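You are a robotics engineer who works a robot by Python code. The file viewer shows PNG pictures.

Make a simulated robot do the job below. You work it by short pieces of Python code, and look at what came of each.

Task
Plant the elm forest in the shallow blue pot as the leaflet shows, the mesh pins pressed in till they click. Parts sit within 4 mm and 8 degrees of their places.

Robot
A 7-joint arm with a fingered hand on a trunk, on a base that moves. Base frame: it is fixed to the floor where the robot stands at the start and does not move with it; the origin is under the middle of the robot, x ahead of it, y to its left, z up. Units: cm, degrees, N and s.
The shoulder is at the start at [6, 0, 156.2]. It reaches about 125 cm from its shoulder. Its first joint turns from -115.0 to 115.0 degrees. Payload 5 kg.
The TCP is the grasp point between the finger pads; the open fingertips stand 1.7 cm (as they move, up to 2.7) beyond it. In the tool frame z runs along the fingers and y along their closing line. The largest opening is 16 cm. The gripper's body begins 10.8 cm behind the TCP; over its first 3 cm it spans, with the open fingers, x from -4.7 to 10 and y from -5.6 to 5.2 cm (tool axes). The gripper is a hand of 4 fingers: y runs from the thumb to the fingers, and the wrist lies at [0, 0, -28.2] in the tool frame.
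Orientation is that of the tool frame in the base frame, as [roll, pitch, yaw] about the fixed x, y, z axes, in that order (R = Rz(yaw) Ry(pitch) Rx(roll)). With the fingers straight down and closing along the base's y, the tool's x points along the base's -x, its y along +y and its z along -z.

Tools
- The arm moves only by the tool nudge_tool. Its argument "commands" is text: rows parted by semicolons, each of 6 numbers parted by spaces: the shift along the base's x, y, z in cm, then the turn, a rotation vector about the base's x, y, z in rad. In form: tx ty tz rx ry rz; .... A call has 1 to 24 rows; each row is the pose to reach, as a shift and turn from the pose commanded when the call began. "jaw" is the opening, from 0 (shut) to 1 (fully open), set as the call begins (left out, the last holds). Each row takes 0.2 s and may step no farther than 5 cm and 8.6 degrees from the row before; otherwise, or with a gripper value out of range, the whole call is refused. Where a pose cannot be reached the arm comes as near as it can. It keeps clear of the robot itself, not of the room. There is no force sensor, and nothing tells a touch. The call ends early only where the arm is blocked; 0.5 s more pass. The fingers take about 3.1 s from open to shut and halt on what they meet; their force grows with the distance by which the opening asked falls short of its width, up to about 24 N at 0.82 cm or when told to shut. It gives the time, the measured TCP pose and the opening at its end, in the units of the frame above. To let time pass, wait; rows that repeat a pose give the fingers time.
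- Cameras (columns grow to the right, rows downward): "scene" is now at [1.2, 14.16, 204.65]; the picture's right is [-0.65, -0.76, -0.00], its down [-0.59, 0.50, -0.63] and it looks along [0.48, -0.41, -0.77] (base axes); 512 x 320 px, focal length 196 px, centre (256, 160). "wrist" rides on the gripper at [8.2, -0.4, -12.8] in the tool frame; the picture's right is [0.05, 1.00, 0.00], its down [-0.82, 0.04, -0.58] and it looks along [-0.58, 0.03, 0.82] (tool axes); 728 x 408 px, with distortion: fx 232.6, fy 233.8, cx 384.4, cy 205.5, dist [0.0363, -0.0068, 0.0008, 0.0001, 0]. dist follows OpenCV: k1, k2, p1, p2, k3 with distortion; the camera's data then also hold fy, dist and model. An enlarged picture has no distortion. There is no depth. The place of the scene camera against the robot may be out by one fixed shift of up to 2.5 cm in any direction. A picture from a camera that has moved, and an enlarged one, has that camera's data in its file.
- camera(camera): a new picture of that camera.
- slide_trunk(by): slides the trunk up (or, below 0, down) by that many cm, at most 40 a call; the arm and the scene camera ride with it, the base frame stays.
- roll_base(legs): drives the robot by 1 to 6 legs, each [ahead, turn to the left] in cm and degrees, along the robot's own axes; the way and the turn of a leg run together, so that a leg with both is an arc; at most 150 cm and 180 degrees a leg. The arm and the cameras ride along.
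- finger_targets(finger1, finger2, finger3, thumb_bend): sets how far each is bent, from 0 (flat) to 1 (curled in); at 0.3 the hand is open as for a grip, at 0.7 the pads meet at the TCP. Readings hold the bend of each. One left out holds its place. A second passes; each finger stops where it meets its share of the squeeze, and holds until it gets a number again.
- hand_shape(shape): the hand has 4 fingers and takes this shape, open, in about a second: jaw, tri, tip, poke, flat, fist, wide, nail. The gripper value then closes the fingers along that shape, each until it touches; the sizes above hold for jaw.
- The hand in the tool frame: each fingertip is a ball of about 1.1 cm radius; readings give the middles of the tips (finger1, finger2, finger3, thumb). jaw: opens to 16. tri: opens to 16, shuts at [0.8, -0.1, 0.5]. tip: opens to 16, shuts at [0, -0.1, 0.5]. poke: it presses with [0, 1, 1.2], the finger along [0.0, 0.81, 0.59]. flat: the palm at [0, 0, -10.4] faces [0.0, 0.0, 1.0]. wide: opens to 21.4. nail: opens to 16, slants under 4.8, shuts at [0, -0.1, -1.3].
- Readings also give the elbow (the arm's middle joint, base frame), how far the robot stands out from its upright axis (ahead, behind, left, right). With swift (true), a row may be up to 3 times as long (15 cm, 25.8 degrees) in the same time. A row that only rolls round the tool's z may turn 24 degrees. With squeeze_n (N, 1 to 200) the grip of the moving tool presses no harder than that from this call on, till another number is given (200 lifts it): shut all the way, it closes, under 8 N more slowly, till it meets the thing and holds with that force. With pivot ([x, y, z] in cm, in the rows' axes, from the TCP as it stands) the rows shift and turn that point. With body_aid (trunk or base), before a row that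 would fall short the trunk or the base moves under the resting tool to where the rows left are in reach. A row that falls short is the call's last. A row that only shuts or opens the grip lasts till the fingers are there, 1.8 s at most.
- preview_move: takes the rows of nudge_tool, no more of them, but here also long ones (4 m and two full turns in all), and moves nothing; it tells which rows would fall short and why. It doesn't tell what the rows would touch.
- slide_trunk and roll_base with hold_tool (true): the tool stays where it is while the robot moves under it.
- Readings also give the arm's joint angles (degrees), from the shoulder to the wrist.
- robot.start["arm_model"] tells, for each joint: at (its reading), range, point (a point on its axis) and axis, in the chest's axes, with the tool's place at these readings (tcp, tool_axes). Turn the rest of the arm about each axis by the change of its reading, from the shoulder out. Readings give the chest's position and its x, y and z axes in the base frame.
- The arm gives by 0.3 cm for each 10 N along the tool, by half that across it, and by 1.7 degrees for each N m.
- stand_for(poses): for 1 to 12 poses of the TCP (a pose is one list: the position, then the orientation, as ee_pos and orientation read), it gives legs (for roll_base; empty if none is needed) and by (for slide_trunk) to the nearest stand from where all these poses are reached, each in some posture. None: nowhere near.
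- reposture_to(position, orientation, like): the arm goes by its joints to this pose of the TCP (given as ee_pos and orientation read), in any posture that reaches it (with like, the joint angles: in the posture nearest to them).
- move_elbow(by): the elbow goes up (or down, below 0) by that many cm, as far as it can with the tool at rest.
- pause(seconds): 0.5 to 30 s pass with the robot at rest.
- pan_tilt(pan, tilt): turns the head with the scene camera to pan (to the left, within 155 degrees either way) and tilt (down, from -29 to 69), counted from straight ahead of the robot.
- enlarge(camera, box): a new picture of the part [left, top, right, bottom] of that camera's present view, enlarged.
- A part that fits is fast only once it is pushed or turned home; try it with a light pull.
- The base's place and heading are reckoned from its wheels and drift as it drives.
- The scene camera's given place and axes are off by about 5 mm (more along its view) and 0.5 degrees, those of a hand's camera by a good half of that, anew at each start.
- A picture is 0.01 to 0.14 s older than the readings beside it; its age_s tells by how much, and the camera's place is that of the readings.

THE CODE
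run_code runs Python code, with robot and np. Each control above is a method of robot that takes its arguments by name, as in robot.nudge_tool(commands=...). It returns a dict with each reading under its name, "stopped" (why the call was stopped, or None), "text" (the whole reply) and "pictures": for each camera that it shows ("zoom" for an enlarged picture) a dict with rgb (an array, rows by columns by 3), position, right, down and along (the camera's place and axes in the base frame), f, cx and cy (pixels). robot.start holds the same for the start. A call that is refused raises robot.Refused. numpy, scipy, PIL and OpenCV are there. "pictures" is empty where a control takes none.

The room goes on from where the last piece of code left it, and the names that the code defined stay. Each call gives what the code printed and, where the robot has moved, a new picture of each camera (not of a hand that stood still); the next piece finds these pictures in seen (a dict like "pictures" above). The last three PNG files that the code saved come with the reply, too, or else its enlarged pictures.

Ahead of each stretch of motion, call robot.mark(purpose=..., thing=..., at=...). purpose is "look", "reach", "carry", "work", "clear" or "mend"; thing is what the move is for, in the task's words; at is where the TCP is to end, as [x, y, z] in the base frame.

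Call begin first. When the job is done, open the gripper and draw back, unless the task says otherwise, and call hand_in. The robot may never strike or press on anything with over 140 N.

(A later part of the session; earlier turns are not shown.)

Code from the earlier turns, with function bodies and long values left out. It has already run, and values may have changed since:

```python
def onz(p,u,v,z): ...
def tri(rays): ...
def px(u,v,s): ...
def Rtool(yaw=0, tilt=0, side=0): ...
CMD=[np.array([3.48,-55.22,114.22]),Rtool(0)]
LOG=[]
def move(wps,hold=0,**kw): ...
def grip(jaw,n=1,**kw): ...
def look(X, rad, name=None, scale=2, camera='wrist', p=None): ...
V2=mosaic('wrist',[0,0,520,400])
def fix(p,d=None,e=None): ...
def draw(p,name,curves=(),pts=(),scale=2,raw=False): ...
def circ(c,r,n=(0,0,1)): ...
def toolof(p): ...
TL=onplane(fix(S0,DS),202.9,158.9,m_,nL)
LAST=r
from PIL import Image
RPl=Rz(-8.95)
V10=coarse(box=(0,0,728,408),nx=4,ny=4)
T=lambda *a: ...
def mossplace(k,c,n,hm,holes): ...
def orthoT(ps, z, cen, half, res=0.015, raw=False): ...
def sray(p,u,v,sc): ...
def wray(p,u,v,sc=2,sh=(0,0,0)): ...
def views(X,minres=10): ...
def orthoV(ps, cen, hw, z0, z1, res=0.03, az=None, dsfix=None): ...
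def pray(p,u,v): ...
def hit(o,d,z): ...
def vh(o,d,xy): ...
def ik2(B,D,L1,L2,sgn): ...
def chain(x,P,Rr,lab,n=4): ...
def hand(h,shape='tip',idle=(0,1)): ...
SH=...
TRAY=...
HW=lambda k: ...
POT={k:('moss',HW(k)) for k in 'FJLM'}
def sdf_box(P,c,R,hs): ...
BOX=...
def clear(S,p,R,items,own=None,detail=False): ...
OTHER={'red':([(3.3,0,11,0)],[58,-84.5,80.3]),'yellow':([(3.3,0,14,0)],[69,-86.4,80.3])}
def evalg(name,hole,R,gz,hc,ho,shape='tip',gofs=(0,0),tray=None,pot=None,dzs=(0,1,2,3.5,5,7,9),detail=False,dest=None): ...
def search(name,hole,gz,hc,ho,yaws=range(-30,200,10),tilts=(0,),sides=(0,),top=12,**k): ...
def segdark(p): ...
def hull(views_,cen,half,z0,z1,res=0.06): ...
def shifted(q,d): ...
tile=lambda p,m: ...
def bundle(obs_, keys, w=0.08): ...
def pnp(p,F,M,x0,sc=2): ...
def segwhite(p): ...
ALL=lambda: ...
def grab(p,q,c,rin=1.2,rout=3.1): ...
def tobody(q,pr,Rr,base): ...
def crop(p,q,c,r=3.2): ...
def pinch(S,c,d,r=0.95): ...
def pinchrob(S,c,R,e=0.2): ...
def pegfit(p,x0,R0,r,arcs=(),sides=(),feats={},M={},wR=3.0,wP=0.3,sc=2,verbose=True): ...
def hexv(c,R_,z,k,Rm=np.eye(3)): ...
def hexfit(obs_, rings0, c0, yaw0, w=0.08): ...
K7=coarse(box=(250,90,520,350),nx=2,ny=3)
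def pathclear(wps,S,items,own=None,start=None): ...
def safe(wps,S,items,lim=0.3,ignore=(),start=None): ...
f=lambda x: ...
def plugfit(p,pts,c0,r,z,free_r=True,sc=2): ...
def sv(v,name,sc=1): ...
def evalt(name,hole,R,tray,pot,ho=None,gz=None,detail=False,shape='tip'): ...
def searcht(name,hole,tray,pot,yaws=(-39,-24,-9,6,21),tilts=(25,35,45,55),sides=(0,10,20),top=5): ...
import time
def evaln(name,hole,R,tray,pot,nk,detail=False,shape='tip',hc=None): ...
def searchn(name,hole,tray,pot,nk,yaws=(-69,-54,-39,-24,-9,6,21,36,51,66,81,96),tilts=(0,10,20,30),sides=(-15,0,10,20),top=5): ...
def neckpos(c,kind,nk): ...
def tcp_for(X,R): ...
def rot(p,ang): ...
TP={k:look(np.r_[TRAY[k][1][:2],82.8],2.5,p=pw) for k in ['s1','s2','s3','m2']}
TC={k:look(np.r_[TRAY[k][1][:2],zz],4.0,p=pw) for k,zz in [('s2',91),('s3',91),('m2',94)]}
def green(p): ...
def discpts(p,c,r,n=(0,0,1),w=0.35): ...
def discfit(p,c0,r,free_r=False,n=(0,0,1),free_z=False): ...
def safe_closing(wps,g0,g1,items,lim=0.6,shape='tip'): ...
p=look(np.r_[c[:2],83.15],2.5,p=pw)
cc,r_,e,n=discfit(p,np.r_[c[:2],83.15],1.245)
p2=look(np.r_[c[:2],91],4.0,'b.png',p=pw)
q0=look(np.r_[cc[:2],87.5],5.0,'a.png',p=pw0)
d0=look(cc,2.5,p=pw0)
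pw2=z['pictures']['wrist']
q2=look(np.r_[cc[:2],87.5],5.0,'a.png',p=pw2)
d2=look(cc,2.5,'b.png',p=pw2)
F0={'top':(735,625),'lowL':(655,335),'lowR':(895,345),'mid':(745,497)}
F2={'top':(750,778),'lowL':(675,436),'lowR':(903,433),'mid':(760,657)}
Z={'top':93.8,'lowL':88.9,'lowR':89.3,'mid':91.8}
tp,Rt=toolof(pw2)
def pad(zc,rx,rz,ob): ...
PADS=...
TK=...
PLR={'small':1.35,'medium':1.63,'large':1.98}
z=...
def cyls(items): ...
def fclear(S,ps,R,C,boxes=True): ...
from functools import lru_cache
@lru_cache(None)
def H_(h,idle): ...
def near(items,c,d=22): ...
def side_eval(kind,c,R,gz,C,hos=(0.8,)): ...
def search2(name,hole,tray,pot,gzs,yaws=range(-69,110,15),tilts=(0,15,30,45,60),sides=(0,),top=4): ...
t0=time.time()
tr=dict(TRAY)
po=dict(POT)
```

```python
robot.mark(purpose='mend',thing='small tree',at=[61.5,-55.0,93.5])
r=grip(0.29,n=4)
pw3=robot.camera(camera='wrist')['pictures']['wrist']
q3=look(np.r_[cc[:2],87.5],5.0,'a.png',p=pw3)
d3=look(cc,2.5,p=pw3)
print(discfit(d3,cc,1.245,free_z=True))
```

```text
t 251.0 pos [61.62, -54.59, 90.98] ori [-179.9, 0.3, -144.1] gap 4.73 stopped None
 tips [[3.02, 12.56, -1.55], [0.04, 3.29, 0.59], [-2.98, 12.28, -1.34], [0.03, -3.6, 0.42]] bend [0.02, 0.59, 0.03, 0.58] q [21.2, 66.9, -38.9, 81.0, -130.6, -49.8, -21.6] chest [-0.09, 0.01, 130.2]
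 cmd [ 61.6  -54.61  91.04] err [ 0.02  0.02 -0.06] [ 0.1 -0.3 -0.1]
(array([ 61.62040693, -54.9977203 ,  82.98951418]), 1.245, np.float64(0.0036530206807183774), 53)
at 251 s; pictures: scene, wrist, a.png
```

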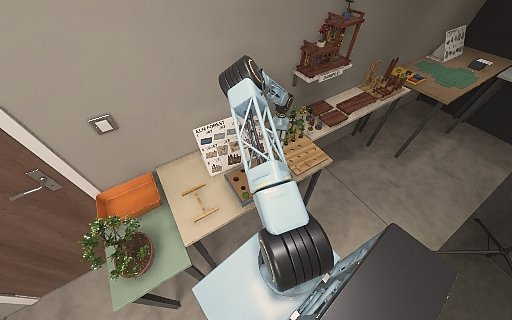

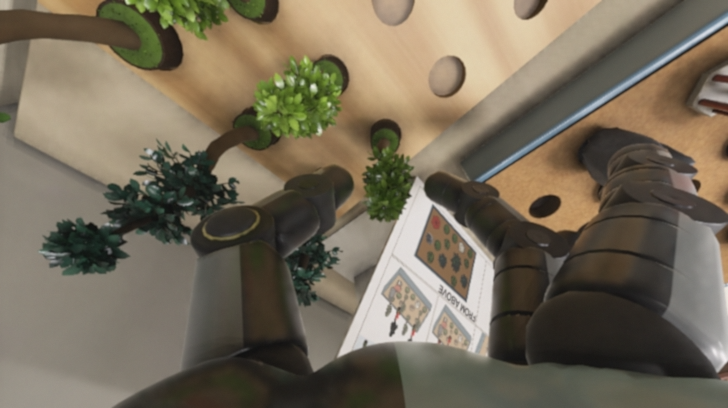

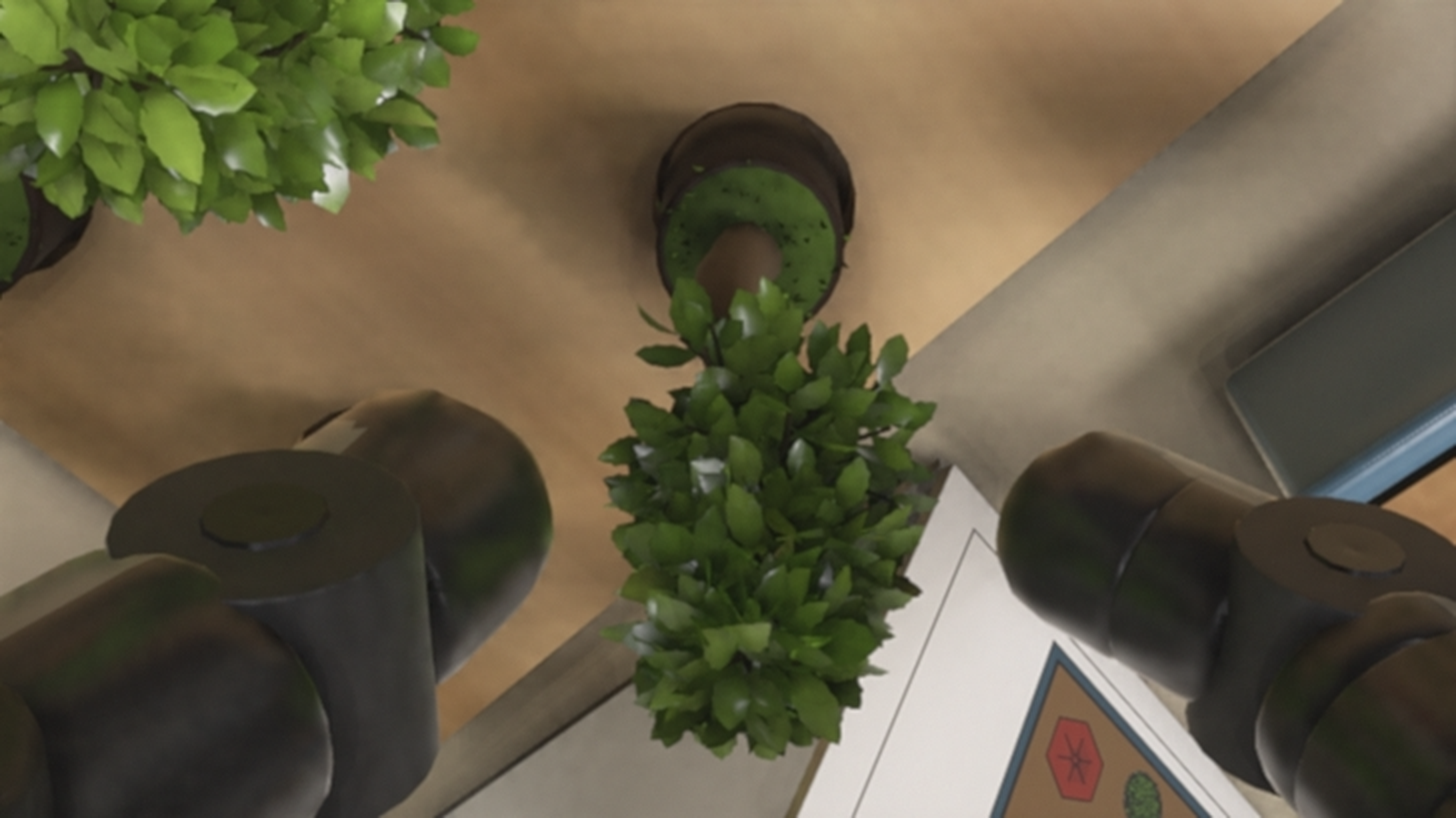

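```python
c3=discfit(d3,cc,1.242,free_z=True)[0];tp,Rt=toolof(pw3);print(c3.round(2))
X=onz(fix(q3),*px(754,664,2),c3[2]+9.9);print('top pad vs disc, tool axes',(Rt.T@(X-c3)).round(2),(RPl.T@(X-c3)).round(2))
c0=discfit(d0,cc,1.242,free_z=True)[0]
X=onz(fix(q0),*px(750,650,2),c0[2]+9.9);print('before',(Rt.T@(X-c0)).round(2),(RPl.T@(X-c0)).round(2))
def ell(c,rx,rz,p):
    # silhouette-like rings of an ellipsoid
    v=np.array(c)-np.array(p['position']);v/=np.linalg.norm(v);D=np.diag([rx,rx,rz]);n=np.linalg.inv(D)@v
    return np.array(c)+(circ(np.zeros(3),1,n))@D
def padcurves(base,kind,p,R=np.eye(3)): return [ell(np.array(base)+R@np.r_[ob*RPl[:2,1],zc],rx,rz,p) for zc,rx,rz,ob in PADS[kind]]
b2=discfit(TP['s2'],[60.9,-61.79,83.25],1.242)[0];b3=discfit(TP['s3'],[59.95,-68.36,83.25],1.242)[0]
draw(TC['s2'],'a.png',padcurves(b2-[0,0,1.5],'small',TC['s2']))
draw(TC['s3'],'b.png',padcurves(b3-[0,0,1.5],'small',TC['s3']))
draw(q3,'c.png',padcurves(c3-[0,0,1.5],'small',q3))
```

```text
[ 61.6  -55.01  83.05]
top pad vs disc, tool axes [-0.12  0.05 -9.9 ] [0.01 0.1  9.9 ]
before [-0.11  0.09 -9.9 ] [-0.02  0.12  9.9 ]
at 251 s; pictures: a.png, b.png, c.png
```

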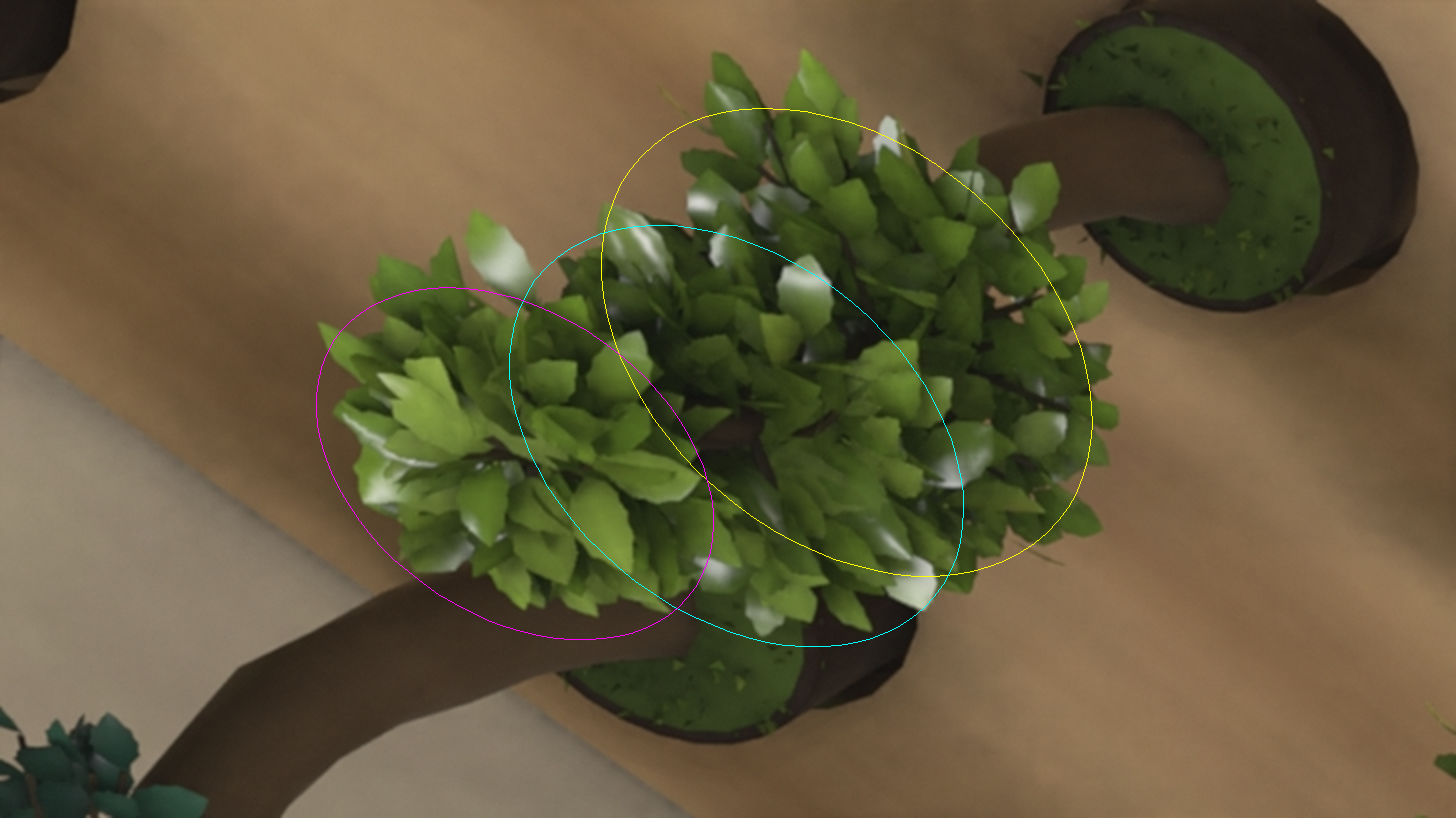

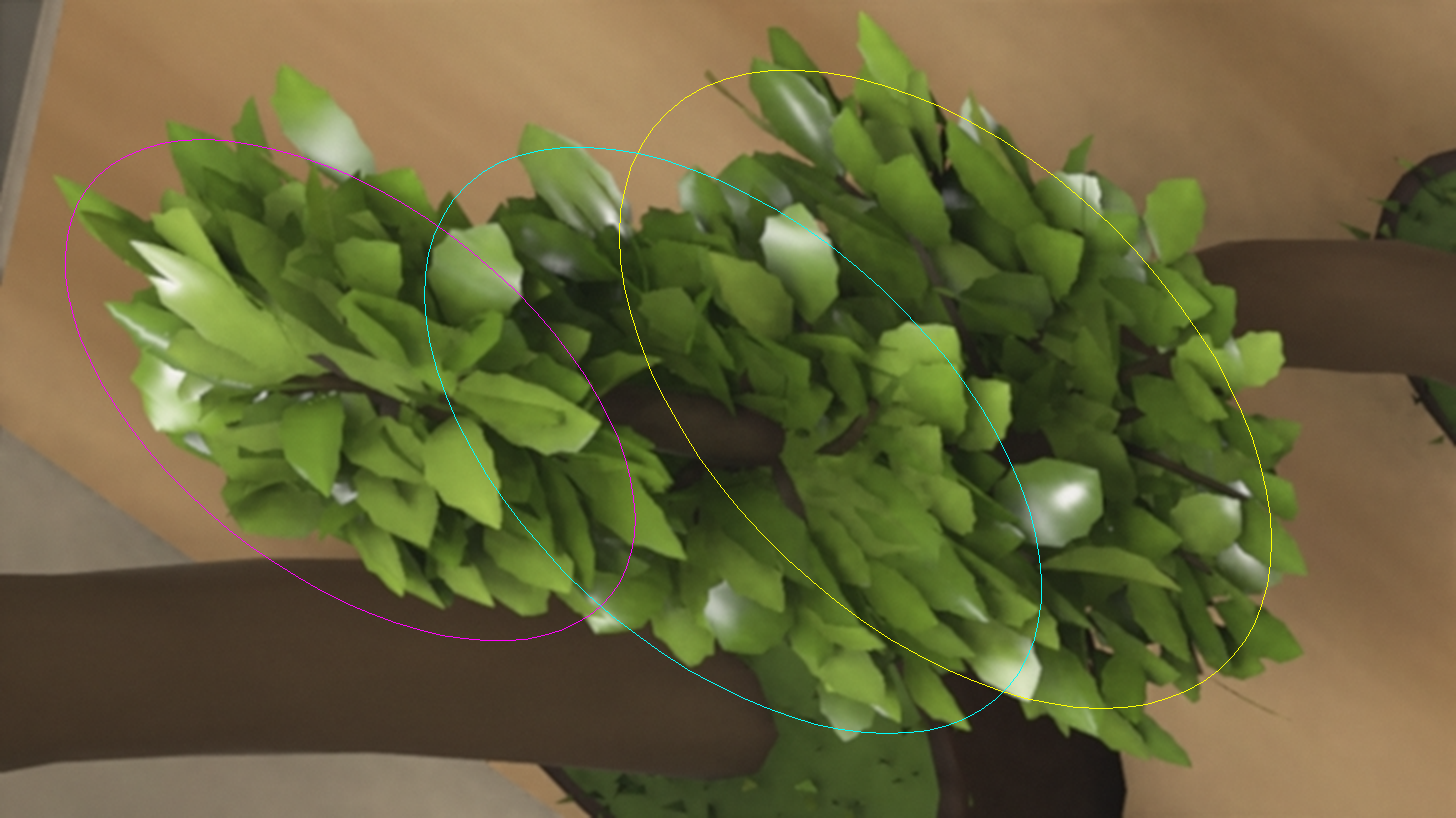

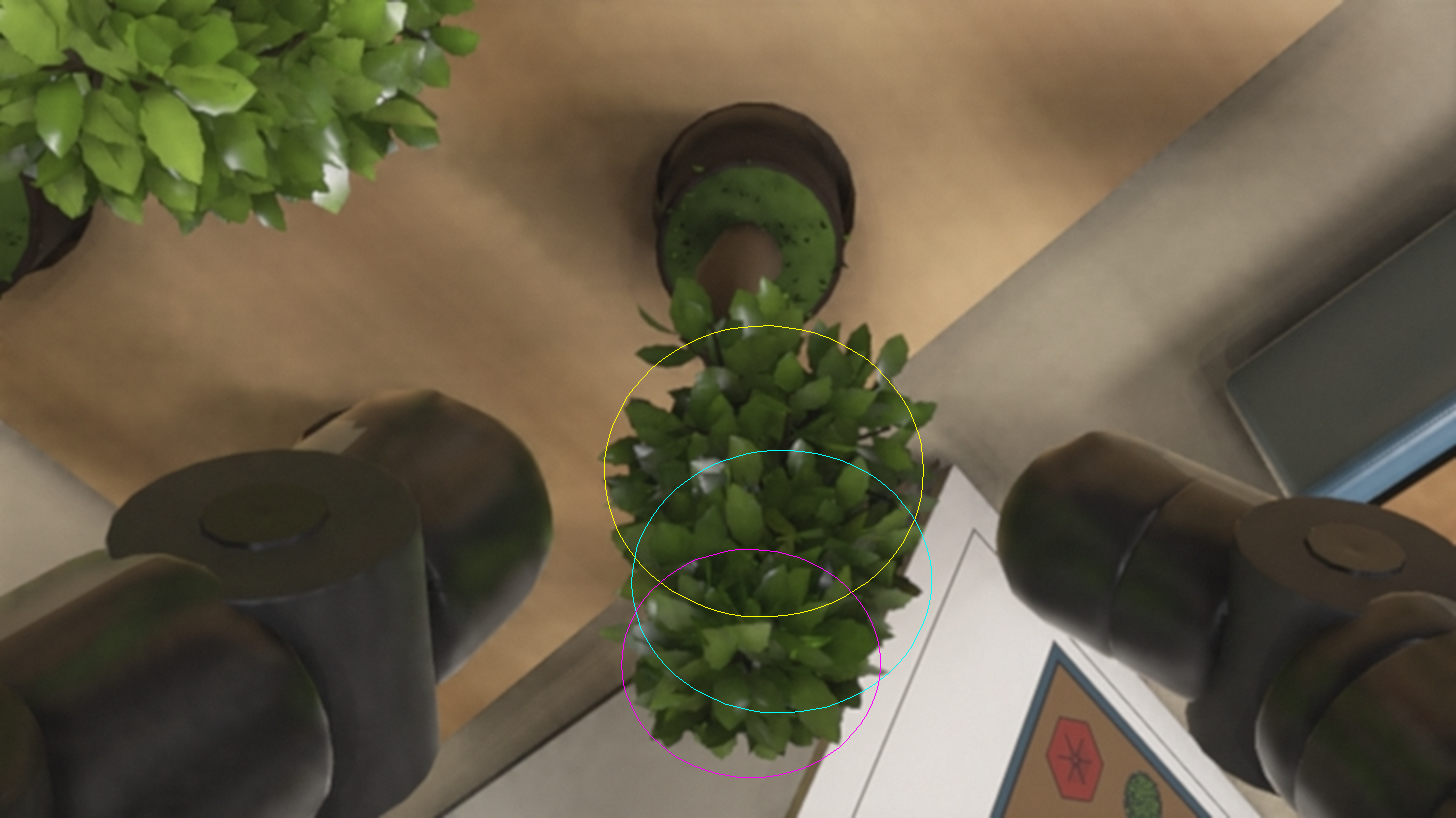

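```python
cpre=discfit(p,cc,1.242,free_z=True)[0];print(cpre)
b1=discfit(TP['s1'],[61.87,-55.11,83.25],1.242)[0]
rays=[wray(TC['s2'],505,455,2,-b2),wray(TC['s3'],385,400,2,-b3),wray(q3,748,665,2,-c3),wray(p2,775,440,2,-cpre),wray(q0,743,650,2,-c0)]
X,e=tri(rays);print('twigs',(RPl.T@X).round(2),np.round(e,2))
rays=[wray(TC['s2'],525,440,2,-b2),wray(TC['s3'],365,370,2,-b3),wray(q3,754,664,2,-c3),wray(p2,785,452,2,-cpre),wray(q0,750,650,2,-c0)]
X,e=tri(rays);print('cloud',(RPl.T@X).round(2),np.round(e,2))
v=[orthoV([K7[5]]+K7,TRAY['s3'][1],3,87,96,res=0.015),orthoV([K7[5]]+K7,TRAY['s2'][1],3,87,96,res=0.015),orthoV([V2[11]]+V2,TRAY['s1'][1],3,87,96,res=0.015),orthoV([V10[7]]+V10,TRAY['s4'][1],3,87,96,res=0.015)]
Image.fromarray(np.hstack(v)).save('a.png')
```

```text
[ 61.45338754 -55.02770475  83.02941943]
twigs [0.01 0.01 9.94] [0.08 0.08 0.04 0.04 0.04]
cloud [-0.1   0.03 10.01] [0.12 0.08 0.05 0.11 0.04]
at 251 s; pictures: a.png
```

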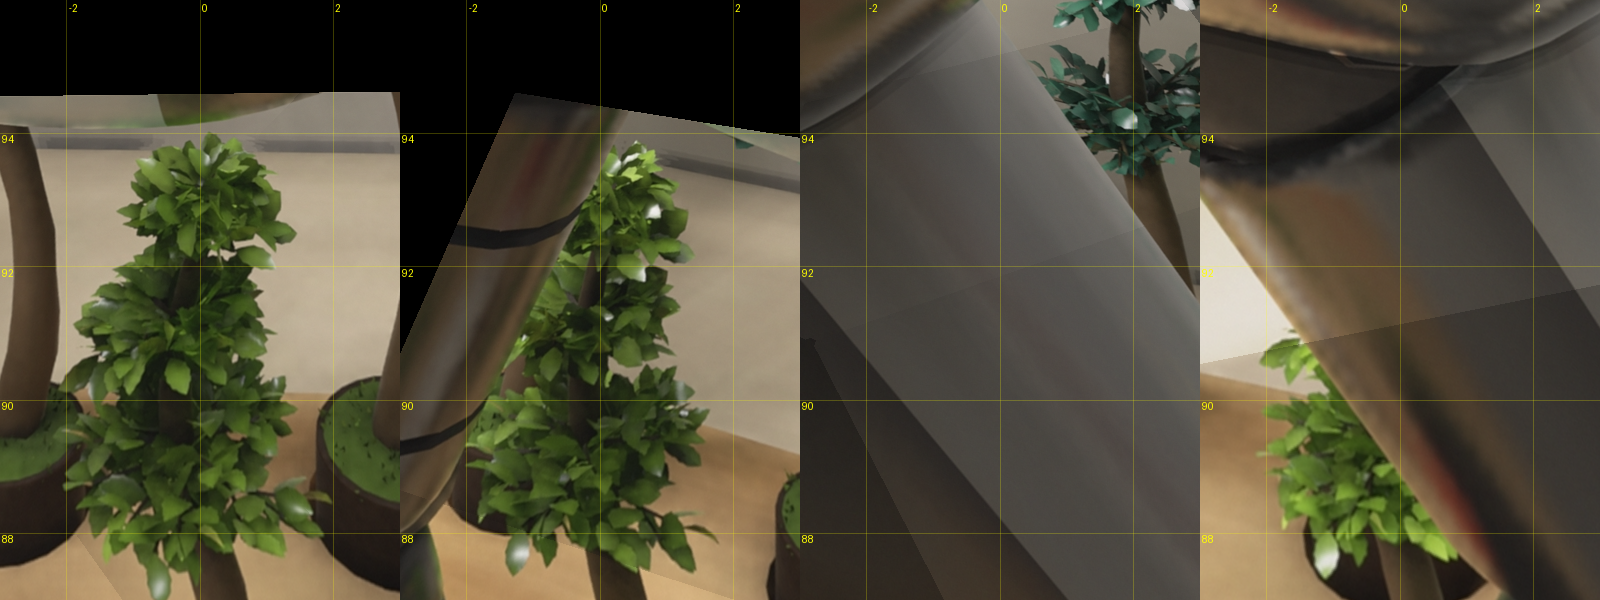

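```python
PC=np.array([0,-0.09,0.48])   # pinch centre in the tool frame
tp,Rt=toolof(pw3);cur=tp+Rt@PC
X=c3+[0,0,9.8];G=CMD[0]+(X-cur);print((X-cur).round(2))
r=move([(G,None,0.9)])
pw4=robot.camera(camera='wrist')['pictures']['wrist']
q4=look(np.r_[cc[:2],89],5.0,p=pw4)
d4=look(cc,2.5,p=pw4)
c4=discfit(d4,cc,1.242,free_z=True)[0];tp,Rt=toolof(pw4);print(c4.round(2),'pad centre in tool',(Rt.T@(c4+[0,0,9.94]-tp)).round(2))
draw(q4,'a.png',[circ(c4,1.242)],[c4+[0,0,9.94],tp+Rt@PC])
```

```text
[ 0.04 -0.34  2.43]
t 252.1 pos [61.54, -54.94, 93.46] ori [-179.9, 0.3, -144.1] gap 4.73 stopped None
 tips [[3.02, 12.56, -1.55], [0.04, 3.29, 0.59], [-3.03, 12.21, -1.29], [0.03, -3.6, 0.42]] bend [0.02, 0.59, 0.02, 0.58] q [20.8, 65.3, -40.1, 81.2, -131.3, -51.4, -21.3] chest [-0.07, -0.0, 130.2]
 cmd [ 61.64 -54.94  93.47] err [-0.1   0.   -0.01] [ 0.1 -0.3 -0.1]
[ 61.62 -55.01  83.03] pad centre in tool [-0.01 -0.14  0.4 ]
at 252 s; pictures: scene, wrist, a.png
```

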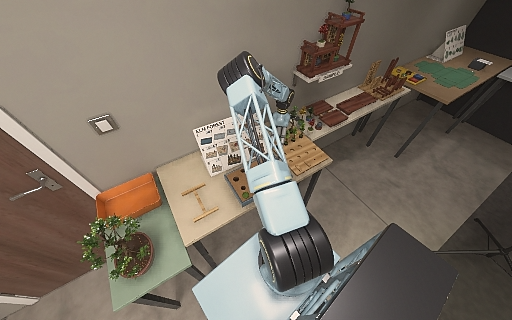

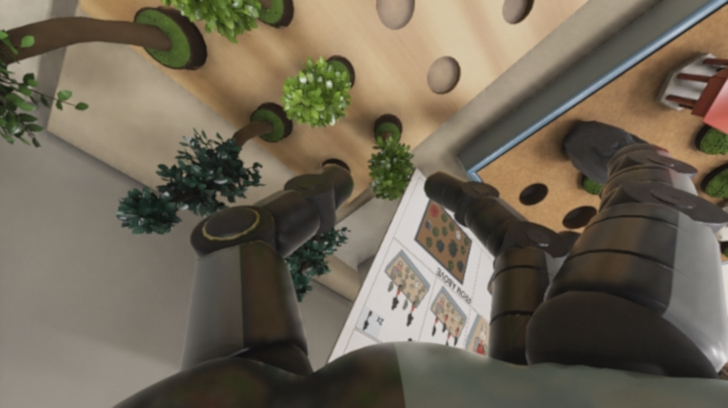

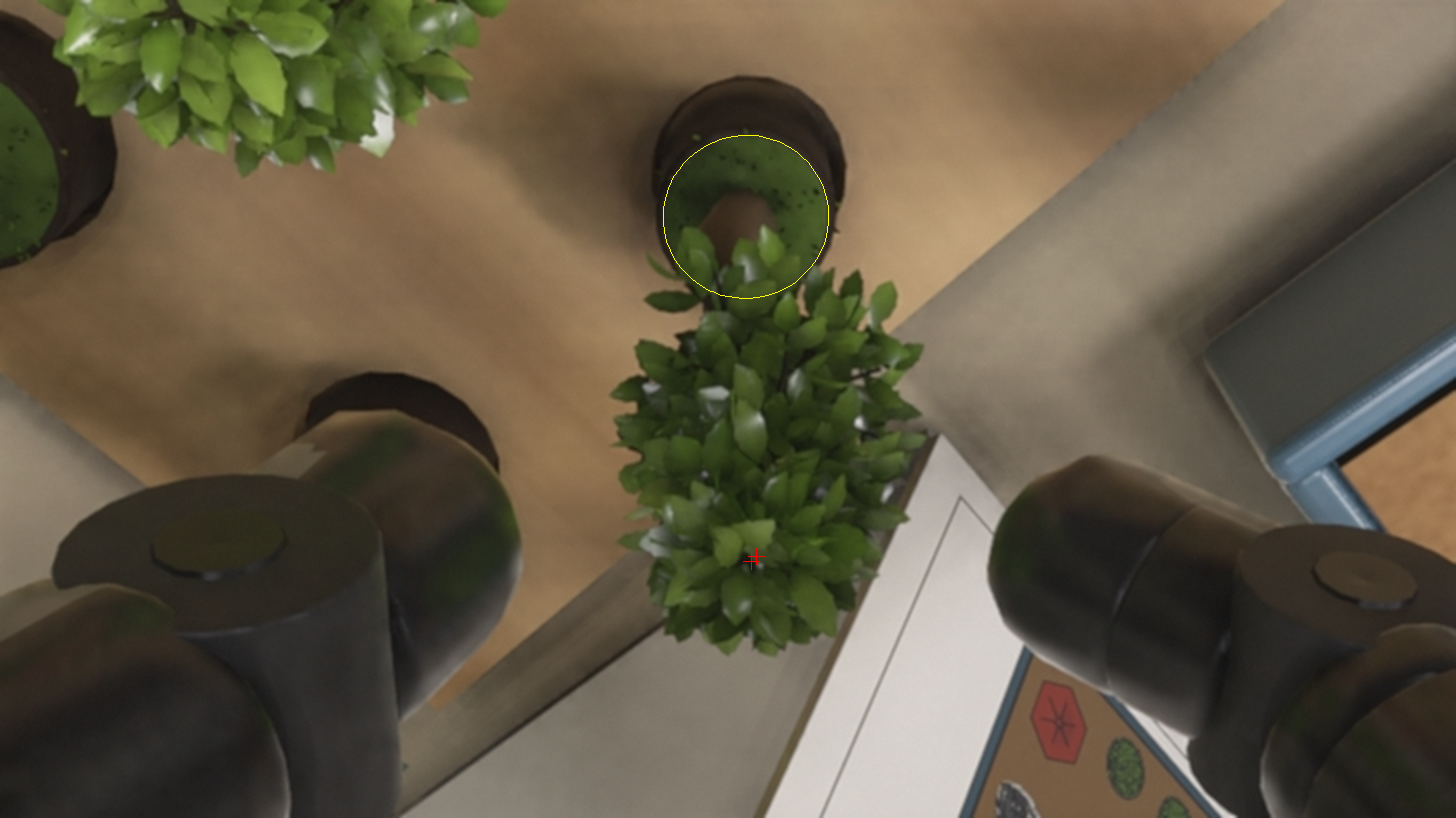

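```python
r=grip(0.0,n=4,squeeze_n=5)
pw5=robot.camera(camera='wrist')['pictures']['wrist']
q5=look(np.r_[cc[:2],89],5.0,p=pw5)
d5=look(cc,2.5,p=pw5)
c5=discfit(d5,c4,1.242,free_z=True)[0];print(c5.round(2),(Rt.T@(c5-c4)).round(2))
draw(q5,'a.png',[circ(c5,1.242)],[c4+[0,0,9.94]])
```

```text
t 254.7 pos [61.52, -54.95, 93.47] ori [-179.8, 0.3, -144.1] gap 2.19 stopped None
 tips [[3.05, 10.15, 0.03], [0.0, 2.06, 0.59], [-3.01, 10.91, -0.2], [0.04, -2.38, 0.4]] bend [0.21, 0.66, 0.15, 0.64] q [20.8, 65.3, -40.1, 81.2, -131.3, -51.4, -21.3] chest [-0.09, 0.01, 130.2]
 cmd [ 61.64 -54.94  93.47] err [-0.12 -0.01  0.  ] [ 0.01 -0.36 -0.1 ]
[ 61.54 -54.88  83.05] [-0.01  0.15 -0.03]
at 255 s; pictures: scene, wrist, a.png
```

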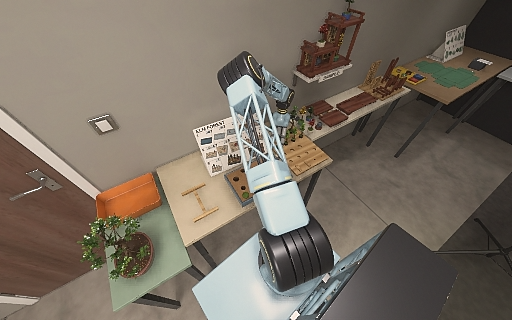

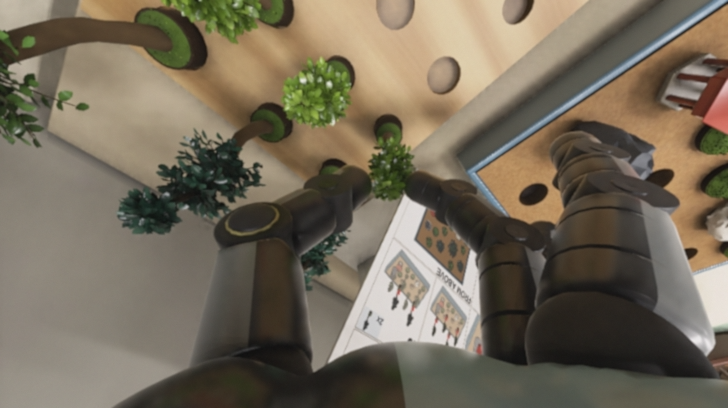

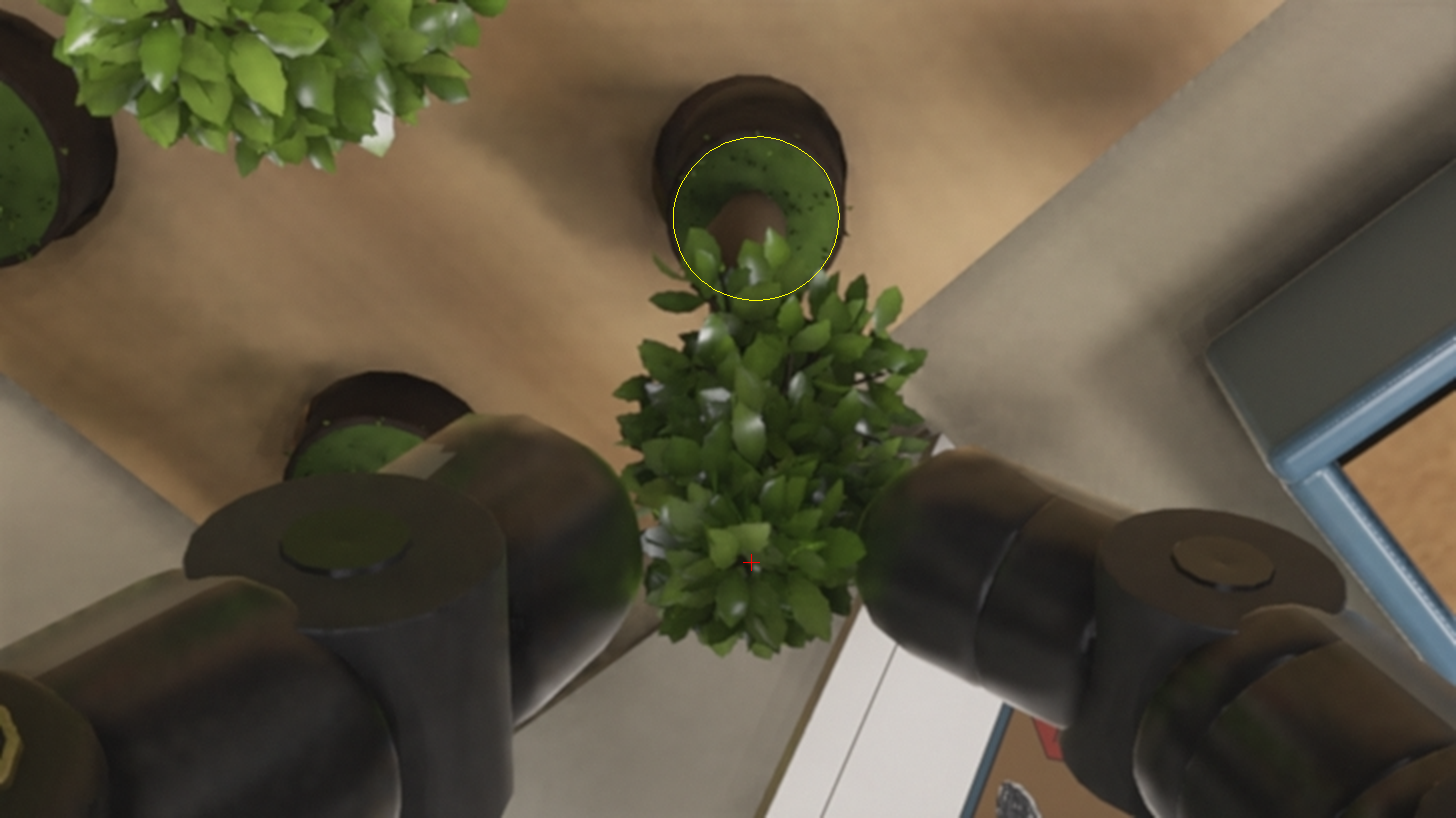

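```python
robot.mark(purpose='carry',thing='small tree',at=list(HW('A')+[0,0,11.2]))
r=move([(CMD[0]+[0,0,2.4],None,0.4)])
def hang(kind,guess=None,name='a.png',pw=None):
    # pose of the held tree: disc centre and axis (from the pinch centre)
    L,rd=TL[kind]
    if pw is None: pw=robot.camera(camera='wrist')['pictures']['wrist']
    tp,Rt=toolof(pw);ft=np.array(LAST['fingertips']);pc=(ft[1]+ft[3])/2+[0,0.05,0]*np.ones(3);pc[0]=0
    P=tp+Rt@pc
    g=P-[0,0,L] if guess is None else tp+Rt@guess
    d=look(g,rd*2.2,p=pw)
    c=g.copy()
    for it in range(2):
        n=(P-c)/np.linalg.norm(P-c);c,_,e,k=discfit(d,c,rd,free_z=True,n=n)
    n=(P-c)/np.linalg.norm(P-c)
    print('disc',c.round(2),'in tool',(Rt.T@(c-tp)).round(2),'len',np.linalg.norm(P-c).round(2),'axis',n.round(3),'lean',np.degrees(np.arccos(n[2])).round(1),'fit',round(e,3),k)
    if name: draw(d,name,[circ(c,rd,n),circ(c-2.7*n,PLR[kind],n),circ(c-2.5*n,PLR[kind],n)])
    return dict(pw=pw,d=d,c=c,n=n,P=P,tp=tp,Rt=Rt,ct=Rt.T@(c-tp))
TL={'small':(9.87,1.242),'medium':(13.9,1.505),'large':(19.0,1.815)}
h=hang('small')
q6=look(h['c']+[0,0,5],5.0,'b.png',p=h['pw'])
```

```text
t 256.4 pos [61.59, -54.91, 95.74] ori [-179.9, 0.3, -144.1] gap 0.0 stopped None
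 tips [[3.02, 12.4, -1.5], [-0.03, 0.81, 0.8], [-2.95, 12.33, -1.55], [-0.08, -1.44, 0.36]] bend [0.02, 0.71, 0.02, 0.69] q [20.1, 63.6, -41.1, 81.8, -132.0, -52.8, -21.0] chest [-0.09, 0.02, 130.2]
 cmd [ 61.64 -54.94  95.87] err [-0.05  0.03 -0.13] [ 0.1 -0.3 -0.1]
disc [ 61.33 -54.89  83.08] in tool [ 0.29  0.08 12.59] len 12.02 axis [ 0.032 -0.011  0.999] lean 1.9 fit 0.006 43
at 256 s; pictures: scene, wrist, a.png, b.png
```

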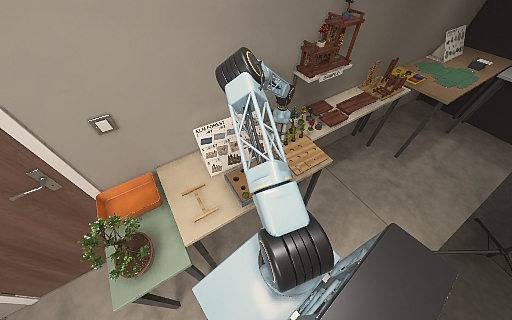

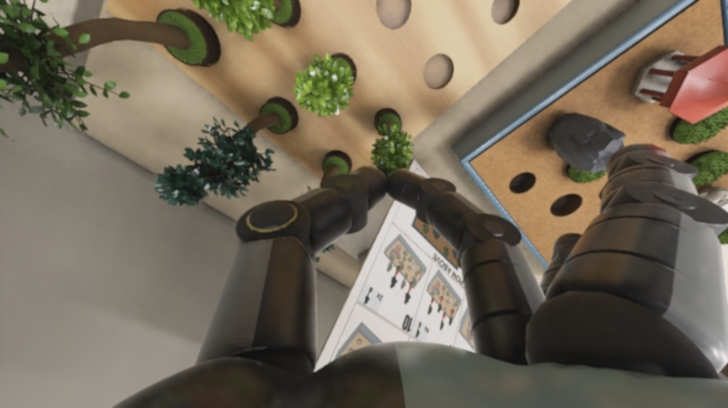

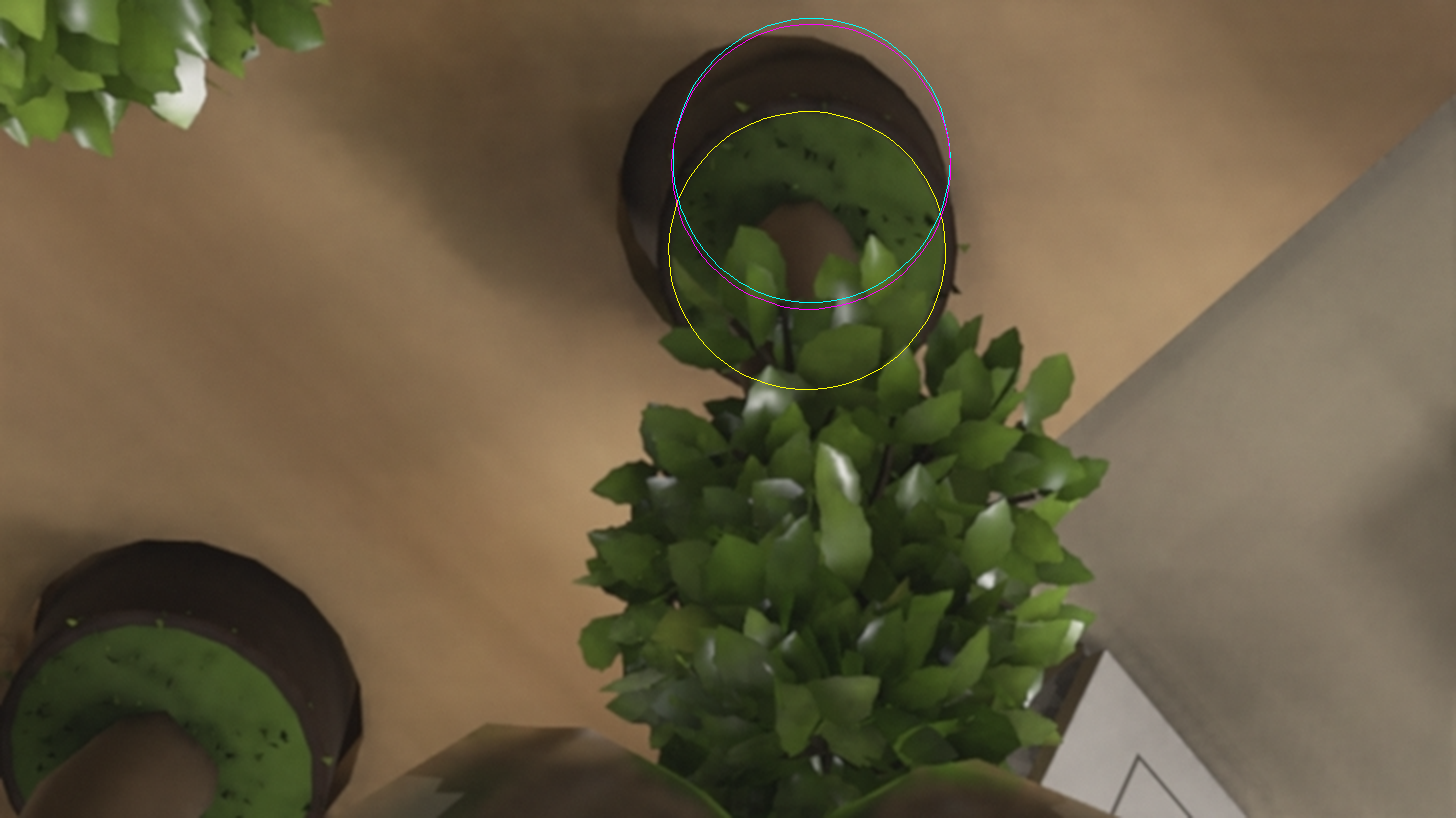

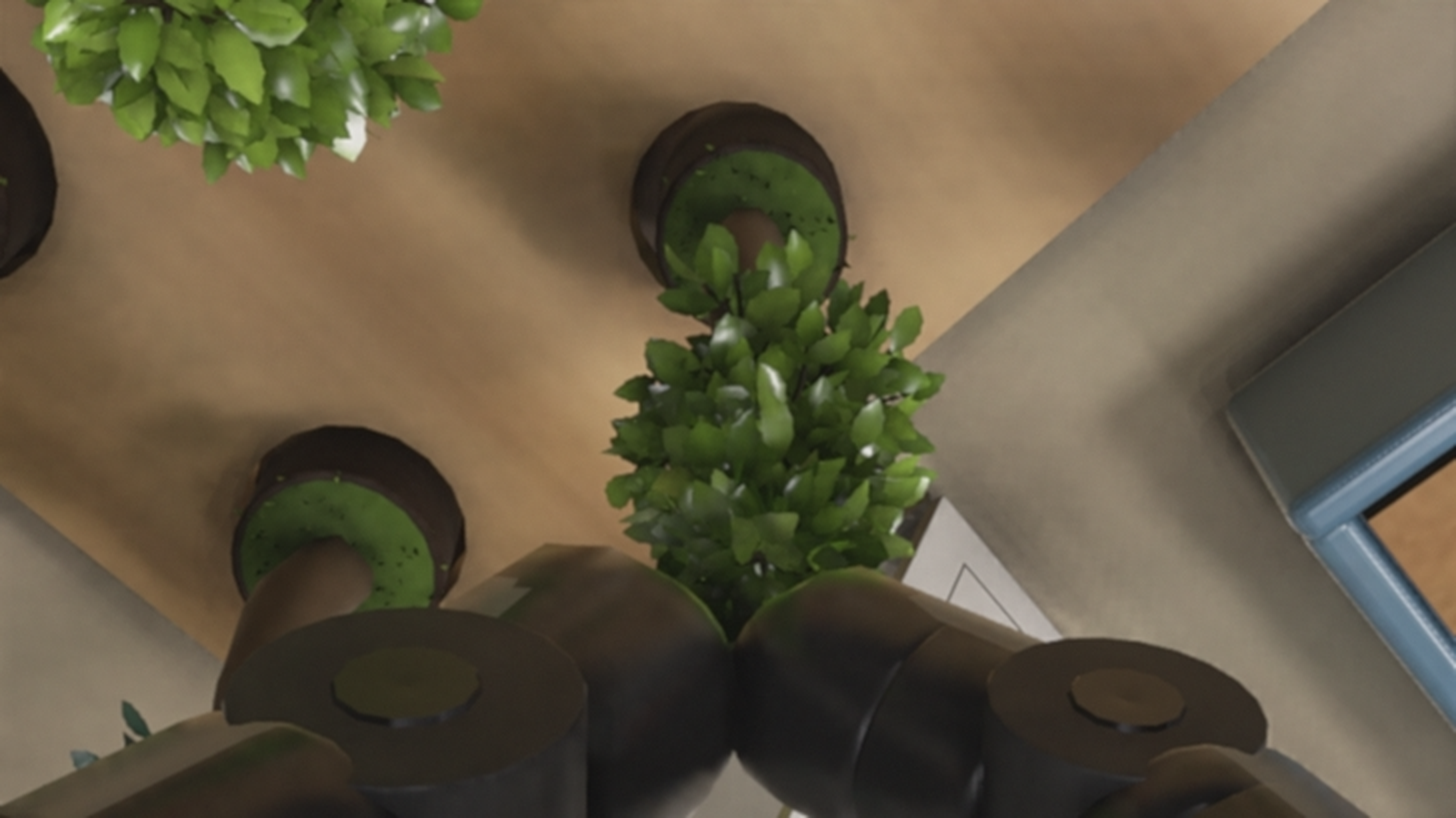

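```python
for r_ in LOG:
    if r_['time']>95: print(round(r_['time'],1),r_['shape'],r_['finger_gap'],np.round(r_['ee_pos'],1).tolist(),r_['bend'])
```

```text
95.9 fingers 6.28 [59.4, 4.7, 84.0] [0.98, 0.39, 0.95, 0.41]
98.3 fingers 6.11 [59.3, 4.9, 86.4] [1.0, 0.42, 1.0, 0.35]
102.3 fingers 6.11 [50.1, -26.9, 89.0] [1.0, 0.42, 1.0, 0.35]
103.2 fingers 6.13 [50.3, -26.9, 87.5] [1.0, 0.42, 1.0, 0.35]
104.7 fingers 6.13 [50.2, -27.1, 86.5] [1.0, 0.42, 1.0, 0.35]
105.9 fingers 6.09 [50.5, -27.1, 85.3] [1.0, 0.42, 1.0, 0.35]
106.4 fingers 6.12 [50.5, -27.1, 85.4] [1.0, 0.42, 1.0, 0.35]
108.8 fingers 6.3 [50.4, -27.0, 94.0] [1.0, 0.39, 1.0, 0.35]
112.6 nail 4.82 [44.6, -72.3, 90.4] [0.02, 0.62, 0.01, 0.46]
113.6 nail 4.82 [44.8, -73.0, 84.2] [0.02, 0.62, 0.01, 0.46]
114.4 nail 4.82 [44.6, -73.2, 82.2] [0.02, 0.62, 0.01, 0.46]
116.1 nail 2.78 [44.6, -73.2, 82.2] [0.13, 0.68, 0.12, 0.52]
117.6 nail 2.72 [44.5, -72.3, 88.8] [0.23, 0.69, 0.23, 0.52]
120.1 nail 2.72 [50.7, -36.5, 87.7] [0.23, 0.69, 0.23, 0.52]
121.4 nail 2.72 [50.9, -36.3, 86.0] [0.23, 0.69, 0.23, 0.52]
122.1 nail 2.74 [50.7, -36.5, 85.6] [0.23, 0.69, 0.22, 0.52]
123.7 nail 4.87 [50.7, -36.4, 85.3] [0.03, 0.62, 0.02, 0.45]
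126.6 nail 4.87 [45.8, -66.4, 83.9] [0.02, 0.62, 0.02, 0.45]
127.2 nail 4.87 [45.9, -66.2, 82.2] [0.02, 0.62, 0.02, 0.45]
128.9 nail 2.71 [45.8, -66.1, 82.5] [0.12, 0.7, 0.11, 0.52]
132.8 nail 0.01 [45.2, -14.6, 87.5] [0.23, 0.76, 0.23, 0.85]
136.1 nail 4.83 [45.7, -66.0, 83.7] [0.01, 0.62, 0.02, 0.45]
137.1 nail 4.83 [45.6, -66.2, 82.0] [0.01, 0.62, 0.02, 0.45]
138.6 nail 3.01 [45.5, -66.1, 82.0] [0.1, 0.69, 0.09, 0.51]
139.9 nail 2.83 [45.5, -65.8, 85.9] [0.22, 0.69, 0.22, 0.52]
142.9 nail 2.82 [45.3, -14.6, 87.3] [0.22, 0.69, 0.23, 0.52]
143.9 nail 2.84 [45.1, -14.6, 85.5] [0.22, 0.69, 0.23, 0.52]
145.4 nail 4.81 [45.1, -14.6, 85.5] [0.02, 0.62, 0.02, 0.44]
149.7 nail 4.82 [47.7, -53.1, 83.8] [0.01, 0.62, 0.01, 0.44]
150.9 nail 4.82 [47.5, -53.2, 81.8] [0.01, 0.62, 0.01, 0.44]
152.2 nail 3.09 [47.4, -53.1, 82.0] [0.05, 0.69, 0.06, 0.51]
153.5 nail 2.83 [47.5, -53.1, 86.4] [0.22, 0.68, 0.22, 0.52]
155.4 nail 2.82 [42.7, -32.9, 87.2] [0.22, 0.68, 0.22, 0.52]
156.6 nail 2.82 [42.6, -32.9, 85.5] [0.22, 0.68, 0.22, 0.52]
158.1 nail 4.87 [42.6, -32.9, 85.5] [0.01, 0.62, 0.03, 0.45]
160.8 nail 4.87 [46.6, -59.8, 83.9] [0.01, 0.62, 0.02, 0.45]
161.8 nail 4.87 [46.7, -59.7, 82.0] [0.01, 0.62, 0.02, 0.45]
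163.3 nail 3.09 [46.7, -59.7, 82.0] [0.1, 0.69, 0.09, 0.51]
164.8 nail 2.86 [46.5, -59.4, 87.7] [0.22, 0.69, 0.22, 0.52]
167.0 nail 2.85 [43.9, -27.1, 87.3] [0.22, 0.69, 0.22, 0.52]
168.1 nail 2.85 [44.0, -27.2, 85.5] [0.22, 0.69, 0.22, 0.52]
169.8 nail 4.86 [44.0, -27.2, 85.4] [0.02, 0.62, 0.03, 0.45]
171.1 nail 4.89 [44.4, -28.4, 90.5] [0.02, 0.62, 0.03, 0.45]
174.9 tip 5.88 [54.5, -54.4, 90.4] [0.02, 0.56, 0.02, 0.55]
176.0 tip 5.9 [54.4, -54.2, 86.2] [0.02, 0.55, 0.02, 0.55]
177.5 tip 3.48 [54.4, -54.2, 86.2] [0.05, 0.62, 0.05, 0.61]
178.8 tip 3.21 [54.4, -54.2, 92.4] [0.21, 0.63, 0.21, 0.62]
180.6 tip 3.21 [50.5, -41.5, 92.3] [0.27, 0.62, 0.27, 0.62]
181.6 tip 3.22 [50.3, -41.5, 91.2] [0.27, 0.62, 0.27, 0.62]
182.7 tip 3.21 [50.4, -41.5, 89.1] [0.27, 0.62, 0.27, 0.62]
184.2 tip 5.92 [50.3, -41.5, 89.0] [0.03, 0.55, 0.03, 0.55]
186.7 tip 5.61 [53.4, -60.8, 86.7] [0.01, 0.56, 0.01, 0.56]
187.6 tip 5.61 [53.6, -60.8, 83.8] [0.01, 0.56, 0.01, 0.56]
189.5 tip 4.13 [53.6, -60.8, 83.8] [0.18, 0.6, 0.18, 0.59]
191.0 tip 1.8 [52.9, -60.5, 90.8] [0.02, 0.66, 0.02, 0.65]
195.6 tip 5.38 [54.7, -60.6, 87.2] [0.01, 0.56, 0.01, 0.56]
196.9 tip 5.38 [54.5, -60.9, 84.1] [0.01, 0.56, 0.01, 0.56]
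197.5 tip 5.38 [54.5, -60.6, 84.0] [0.01, 0.56, 0.01, 0.56]
199.0 tip 3.99 [54.5, -60.6, 83.9] [0.13, 0.6, 0.13, 0.6]
200.4 tip 4.0 [54.6, -60.5, 86.0] [0.23, 0.6, 0.23, 0.6]
204.8 tip 4.0 [45.1, -21.1, 88.4] [0.23, 0.6, 0.23, 0.6]
206.0 tip 4.07 [45.1, -21.4, 87.1] [0.23, 0.6, 0.23, 0.6]
207.7 tip 5.4 [45.0, -21.6, 87.0] [0.02, 0.57, 0.02, 0.56]
211.2 tip 5.48 [52.7, -67.4, 88.0] [0.01, 0.57, 0.01, 0.56]
212.5 tip 4.33 [52.6, -67.1, 84.9] [0.04, 0.6, 0.04, 0.59]
214.3 tip 2.6 [52.6, -67.1, 84.9] [0.15, 0.64, 0.15, 0.63]
215.8 tip 2.6 [52.3, -66.9, 88.7] [0.13, 0.64, 0.13, 0.63]
218.6 tip 2.59 [43.2, -39.8, 89.6] [0.13, 0.64, 0.13, 0.63]
220.0 tip 2.59 [43.3, -39.7, 87.4] [0.13, 0.64, 0.13, 0.63]
221.5 tip 4.48 [43.3, -39.7, 87.4] [0.04, 0.59, 0.06, 0.59]
222.9 tip 4.5 [42.9, -41.0, 93.3] [0.02, 0.59, 0.01, 0.59]
226.7 nail 5.49 [51.2, -73.0, 85.6] [0.0, 0.6, 0.02, 0.43]
228.3 nail 5.4 [55.1, -67.7, 84.9] [0.0, 0.6, 0.02, 0.42]
229.5 nail 5.39 [55.6, -67.8, 82.4] [0.0, 0.6, 0.02, 0.42]
231.4 nail 3.78 [55.4, -67.7, 82.2] [0.15, 0.66, 0.18, 0.5]
232.7 nail 3.31 [54.3, -67.5, 84.8] [0.16, 0.67, 0.22, 0.5]
236.0 nail 3.3 [43.2, -39.3, 90.4] [0.16, 0.67, 0.22, 0.5]
237.3 nail 3.37 [43.2, -39.4, 89.1] [0.16, 0.67, 0.22, 0.5]
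239.0 nail 5.51 [43.2, -39.6, 89.0] [0.06, 0.59, 0.01, 0.42]
240.2 nail 5.48 [43.3, -39.6, 93.9] [0.02, 0.59, 0.01, 0.42]
241.9 nail 5.48 [53.0, -48.2, 99.4] [0.02, 0.59, 0.01, 0.42]
246.0 tip 4.56 [61.6, -54.6, 96.2] [0.03, 0.59, 0.04, 0.59]
247.6 tip 4.58 [61.6, -54.6, 91.3] [0.02, 0.59, 0.04, 0.59]
248.9 tip 2.1 [61.6, -54.6, 91.0] [0.06, 0.65, 0.07, 0.65]
251.0 tip 4.73 [61.6, -54.6, 91.0] [0.02, 0.59, 0.03, 0.58]
252.1 tip 4.73 [61.5, -54.9, 93.5] [0.02, 0.59, 0.02, 0.58]
254.7 tip 2.19 [61.5, -55.0, 93.5] [0.21, 0.66, 0.15, 0.64]
256.4 tip 0.0 [61.6, -54.9, 95.7] [0.02, 0.71, 0.02, 0.69]
at 256 s; pictures: none, as the robot has not moved
```

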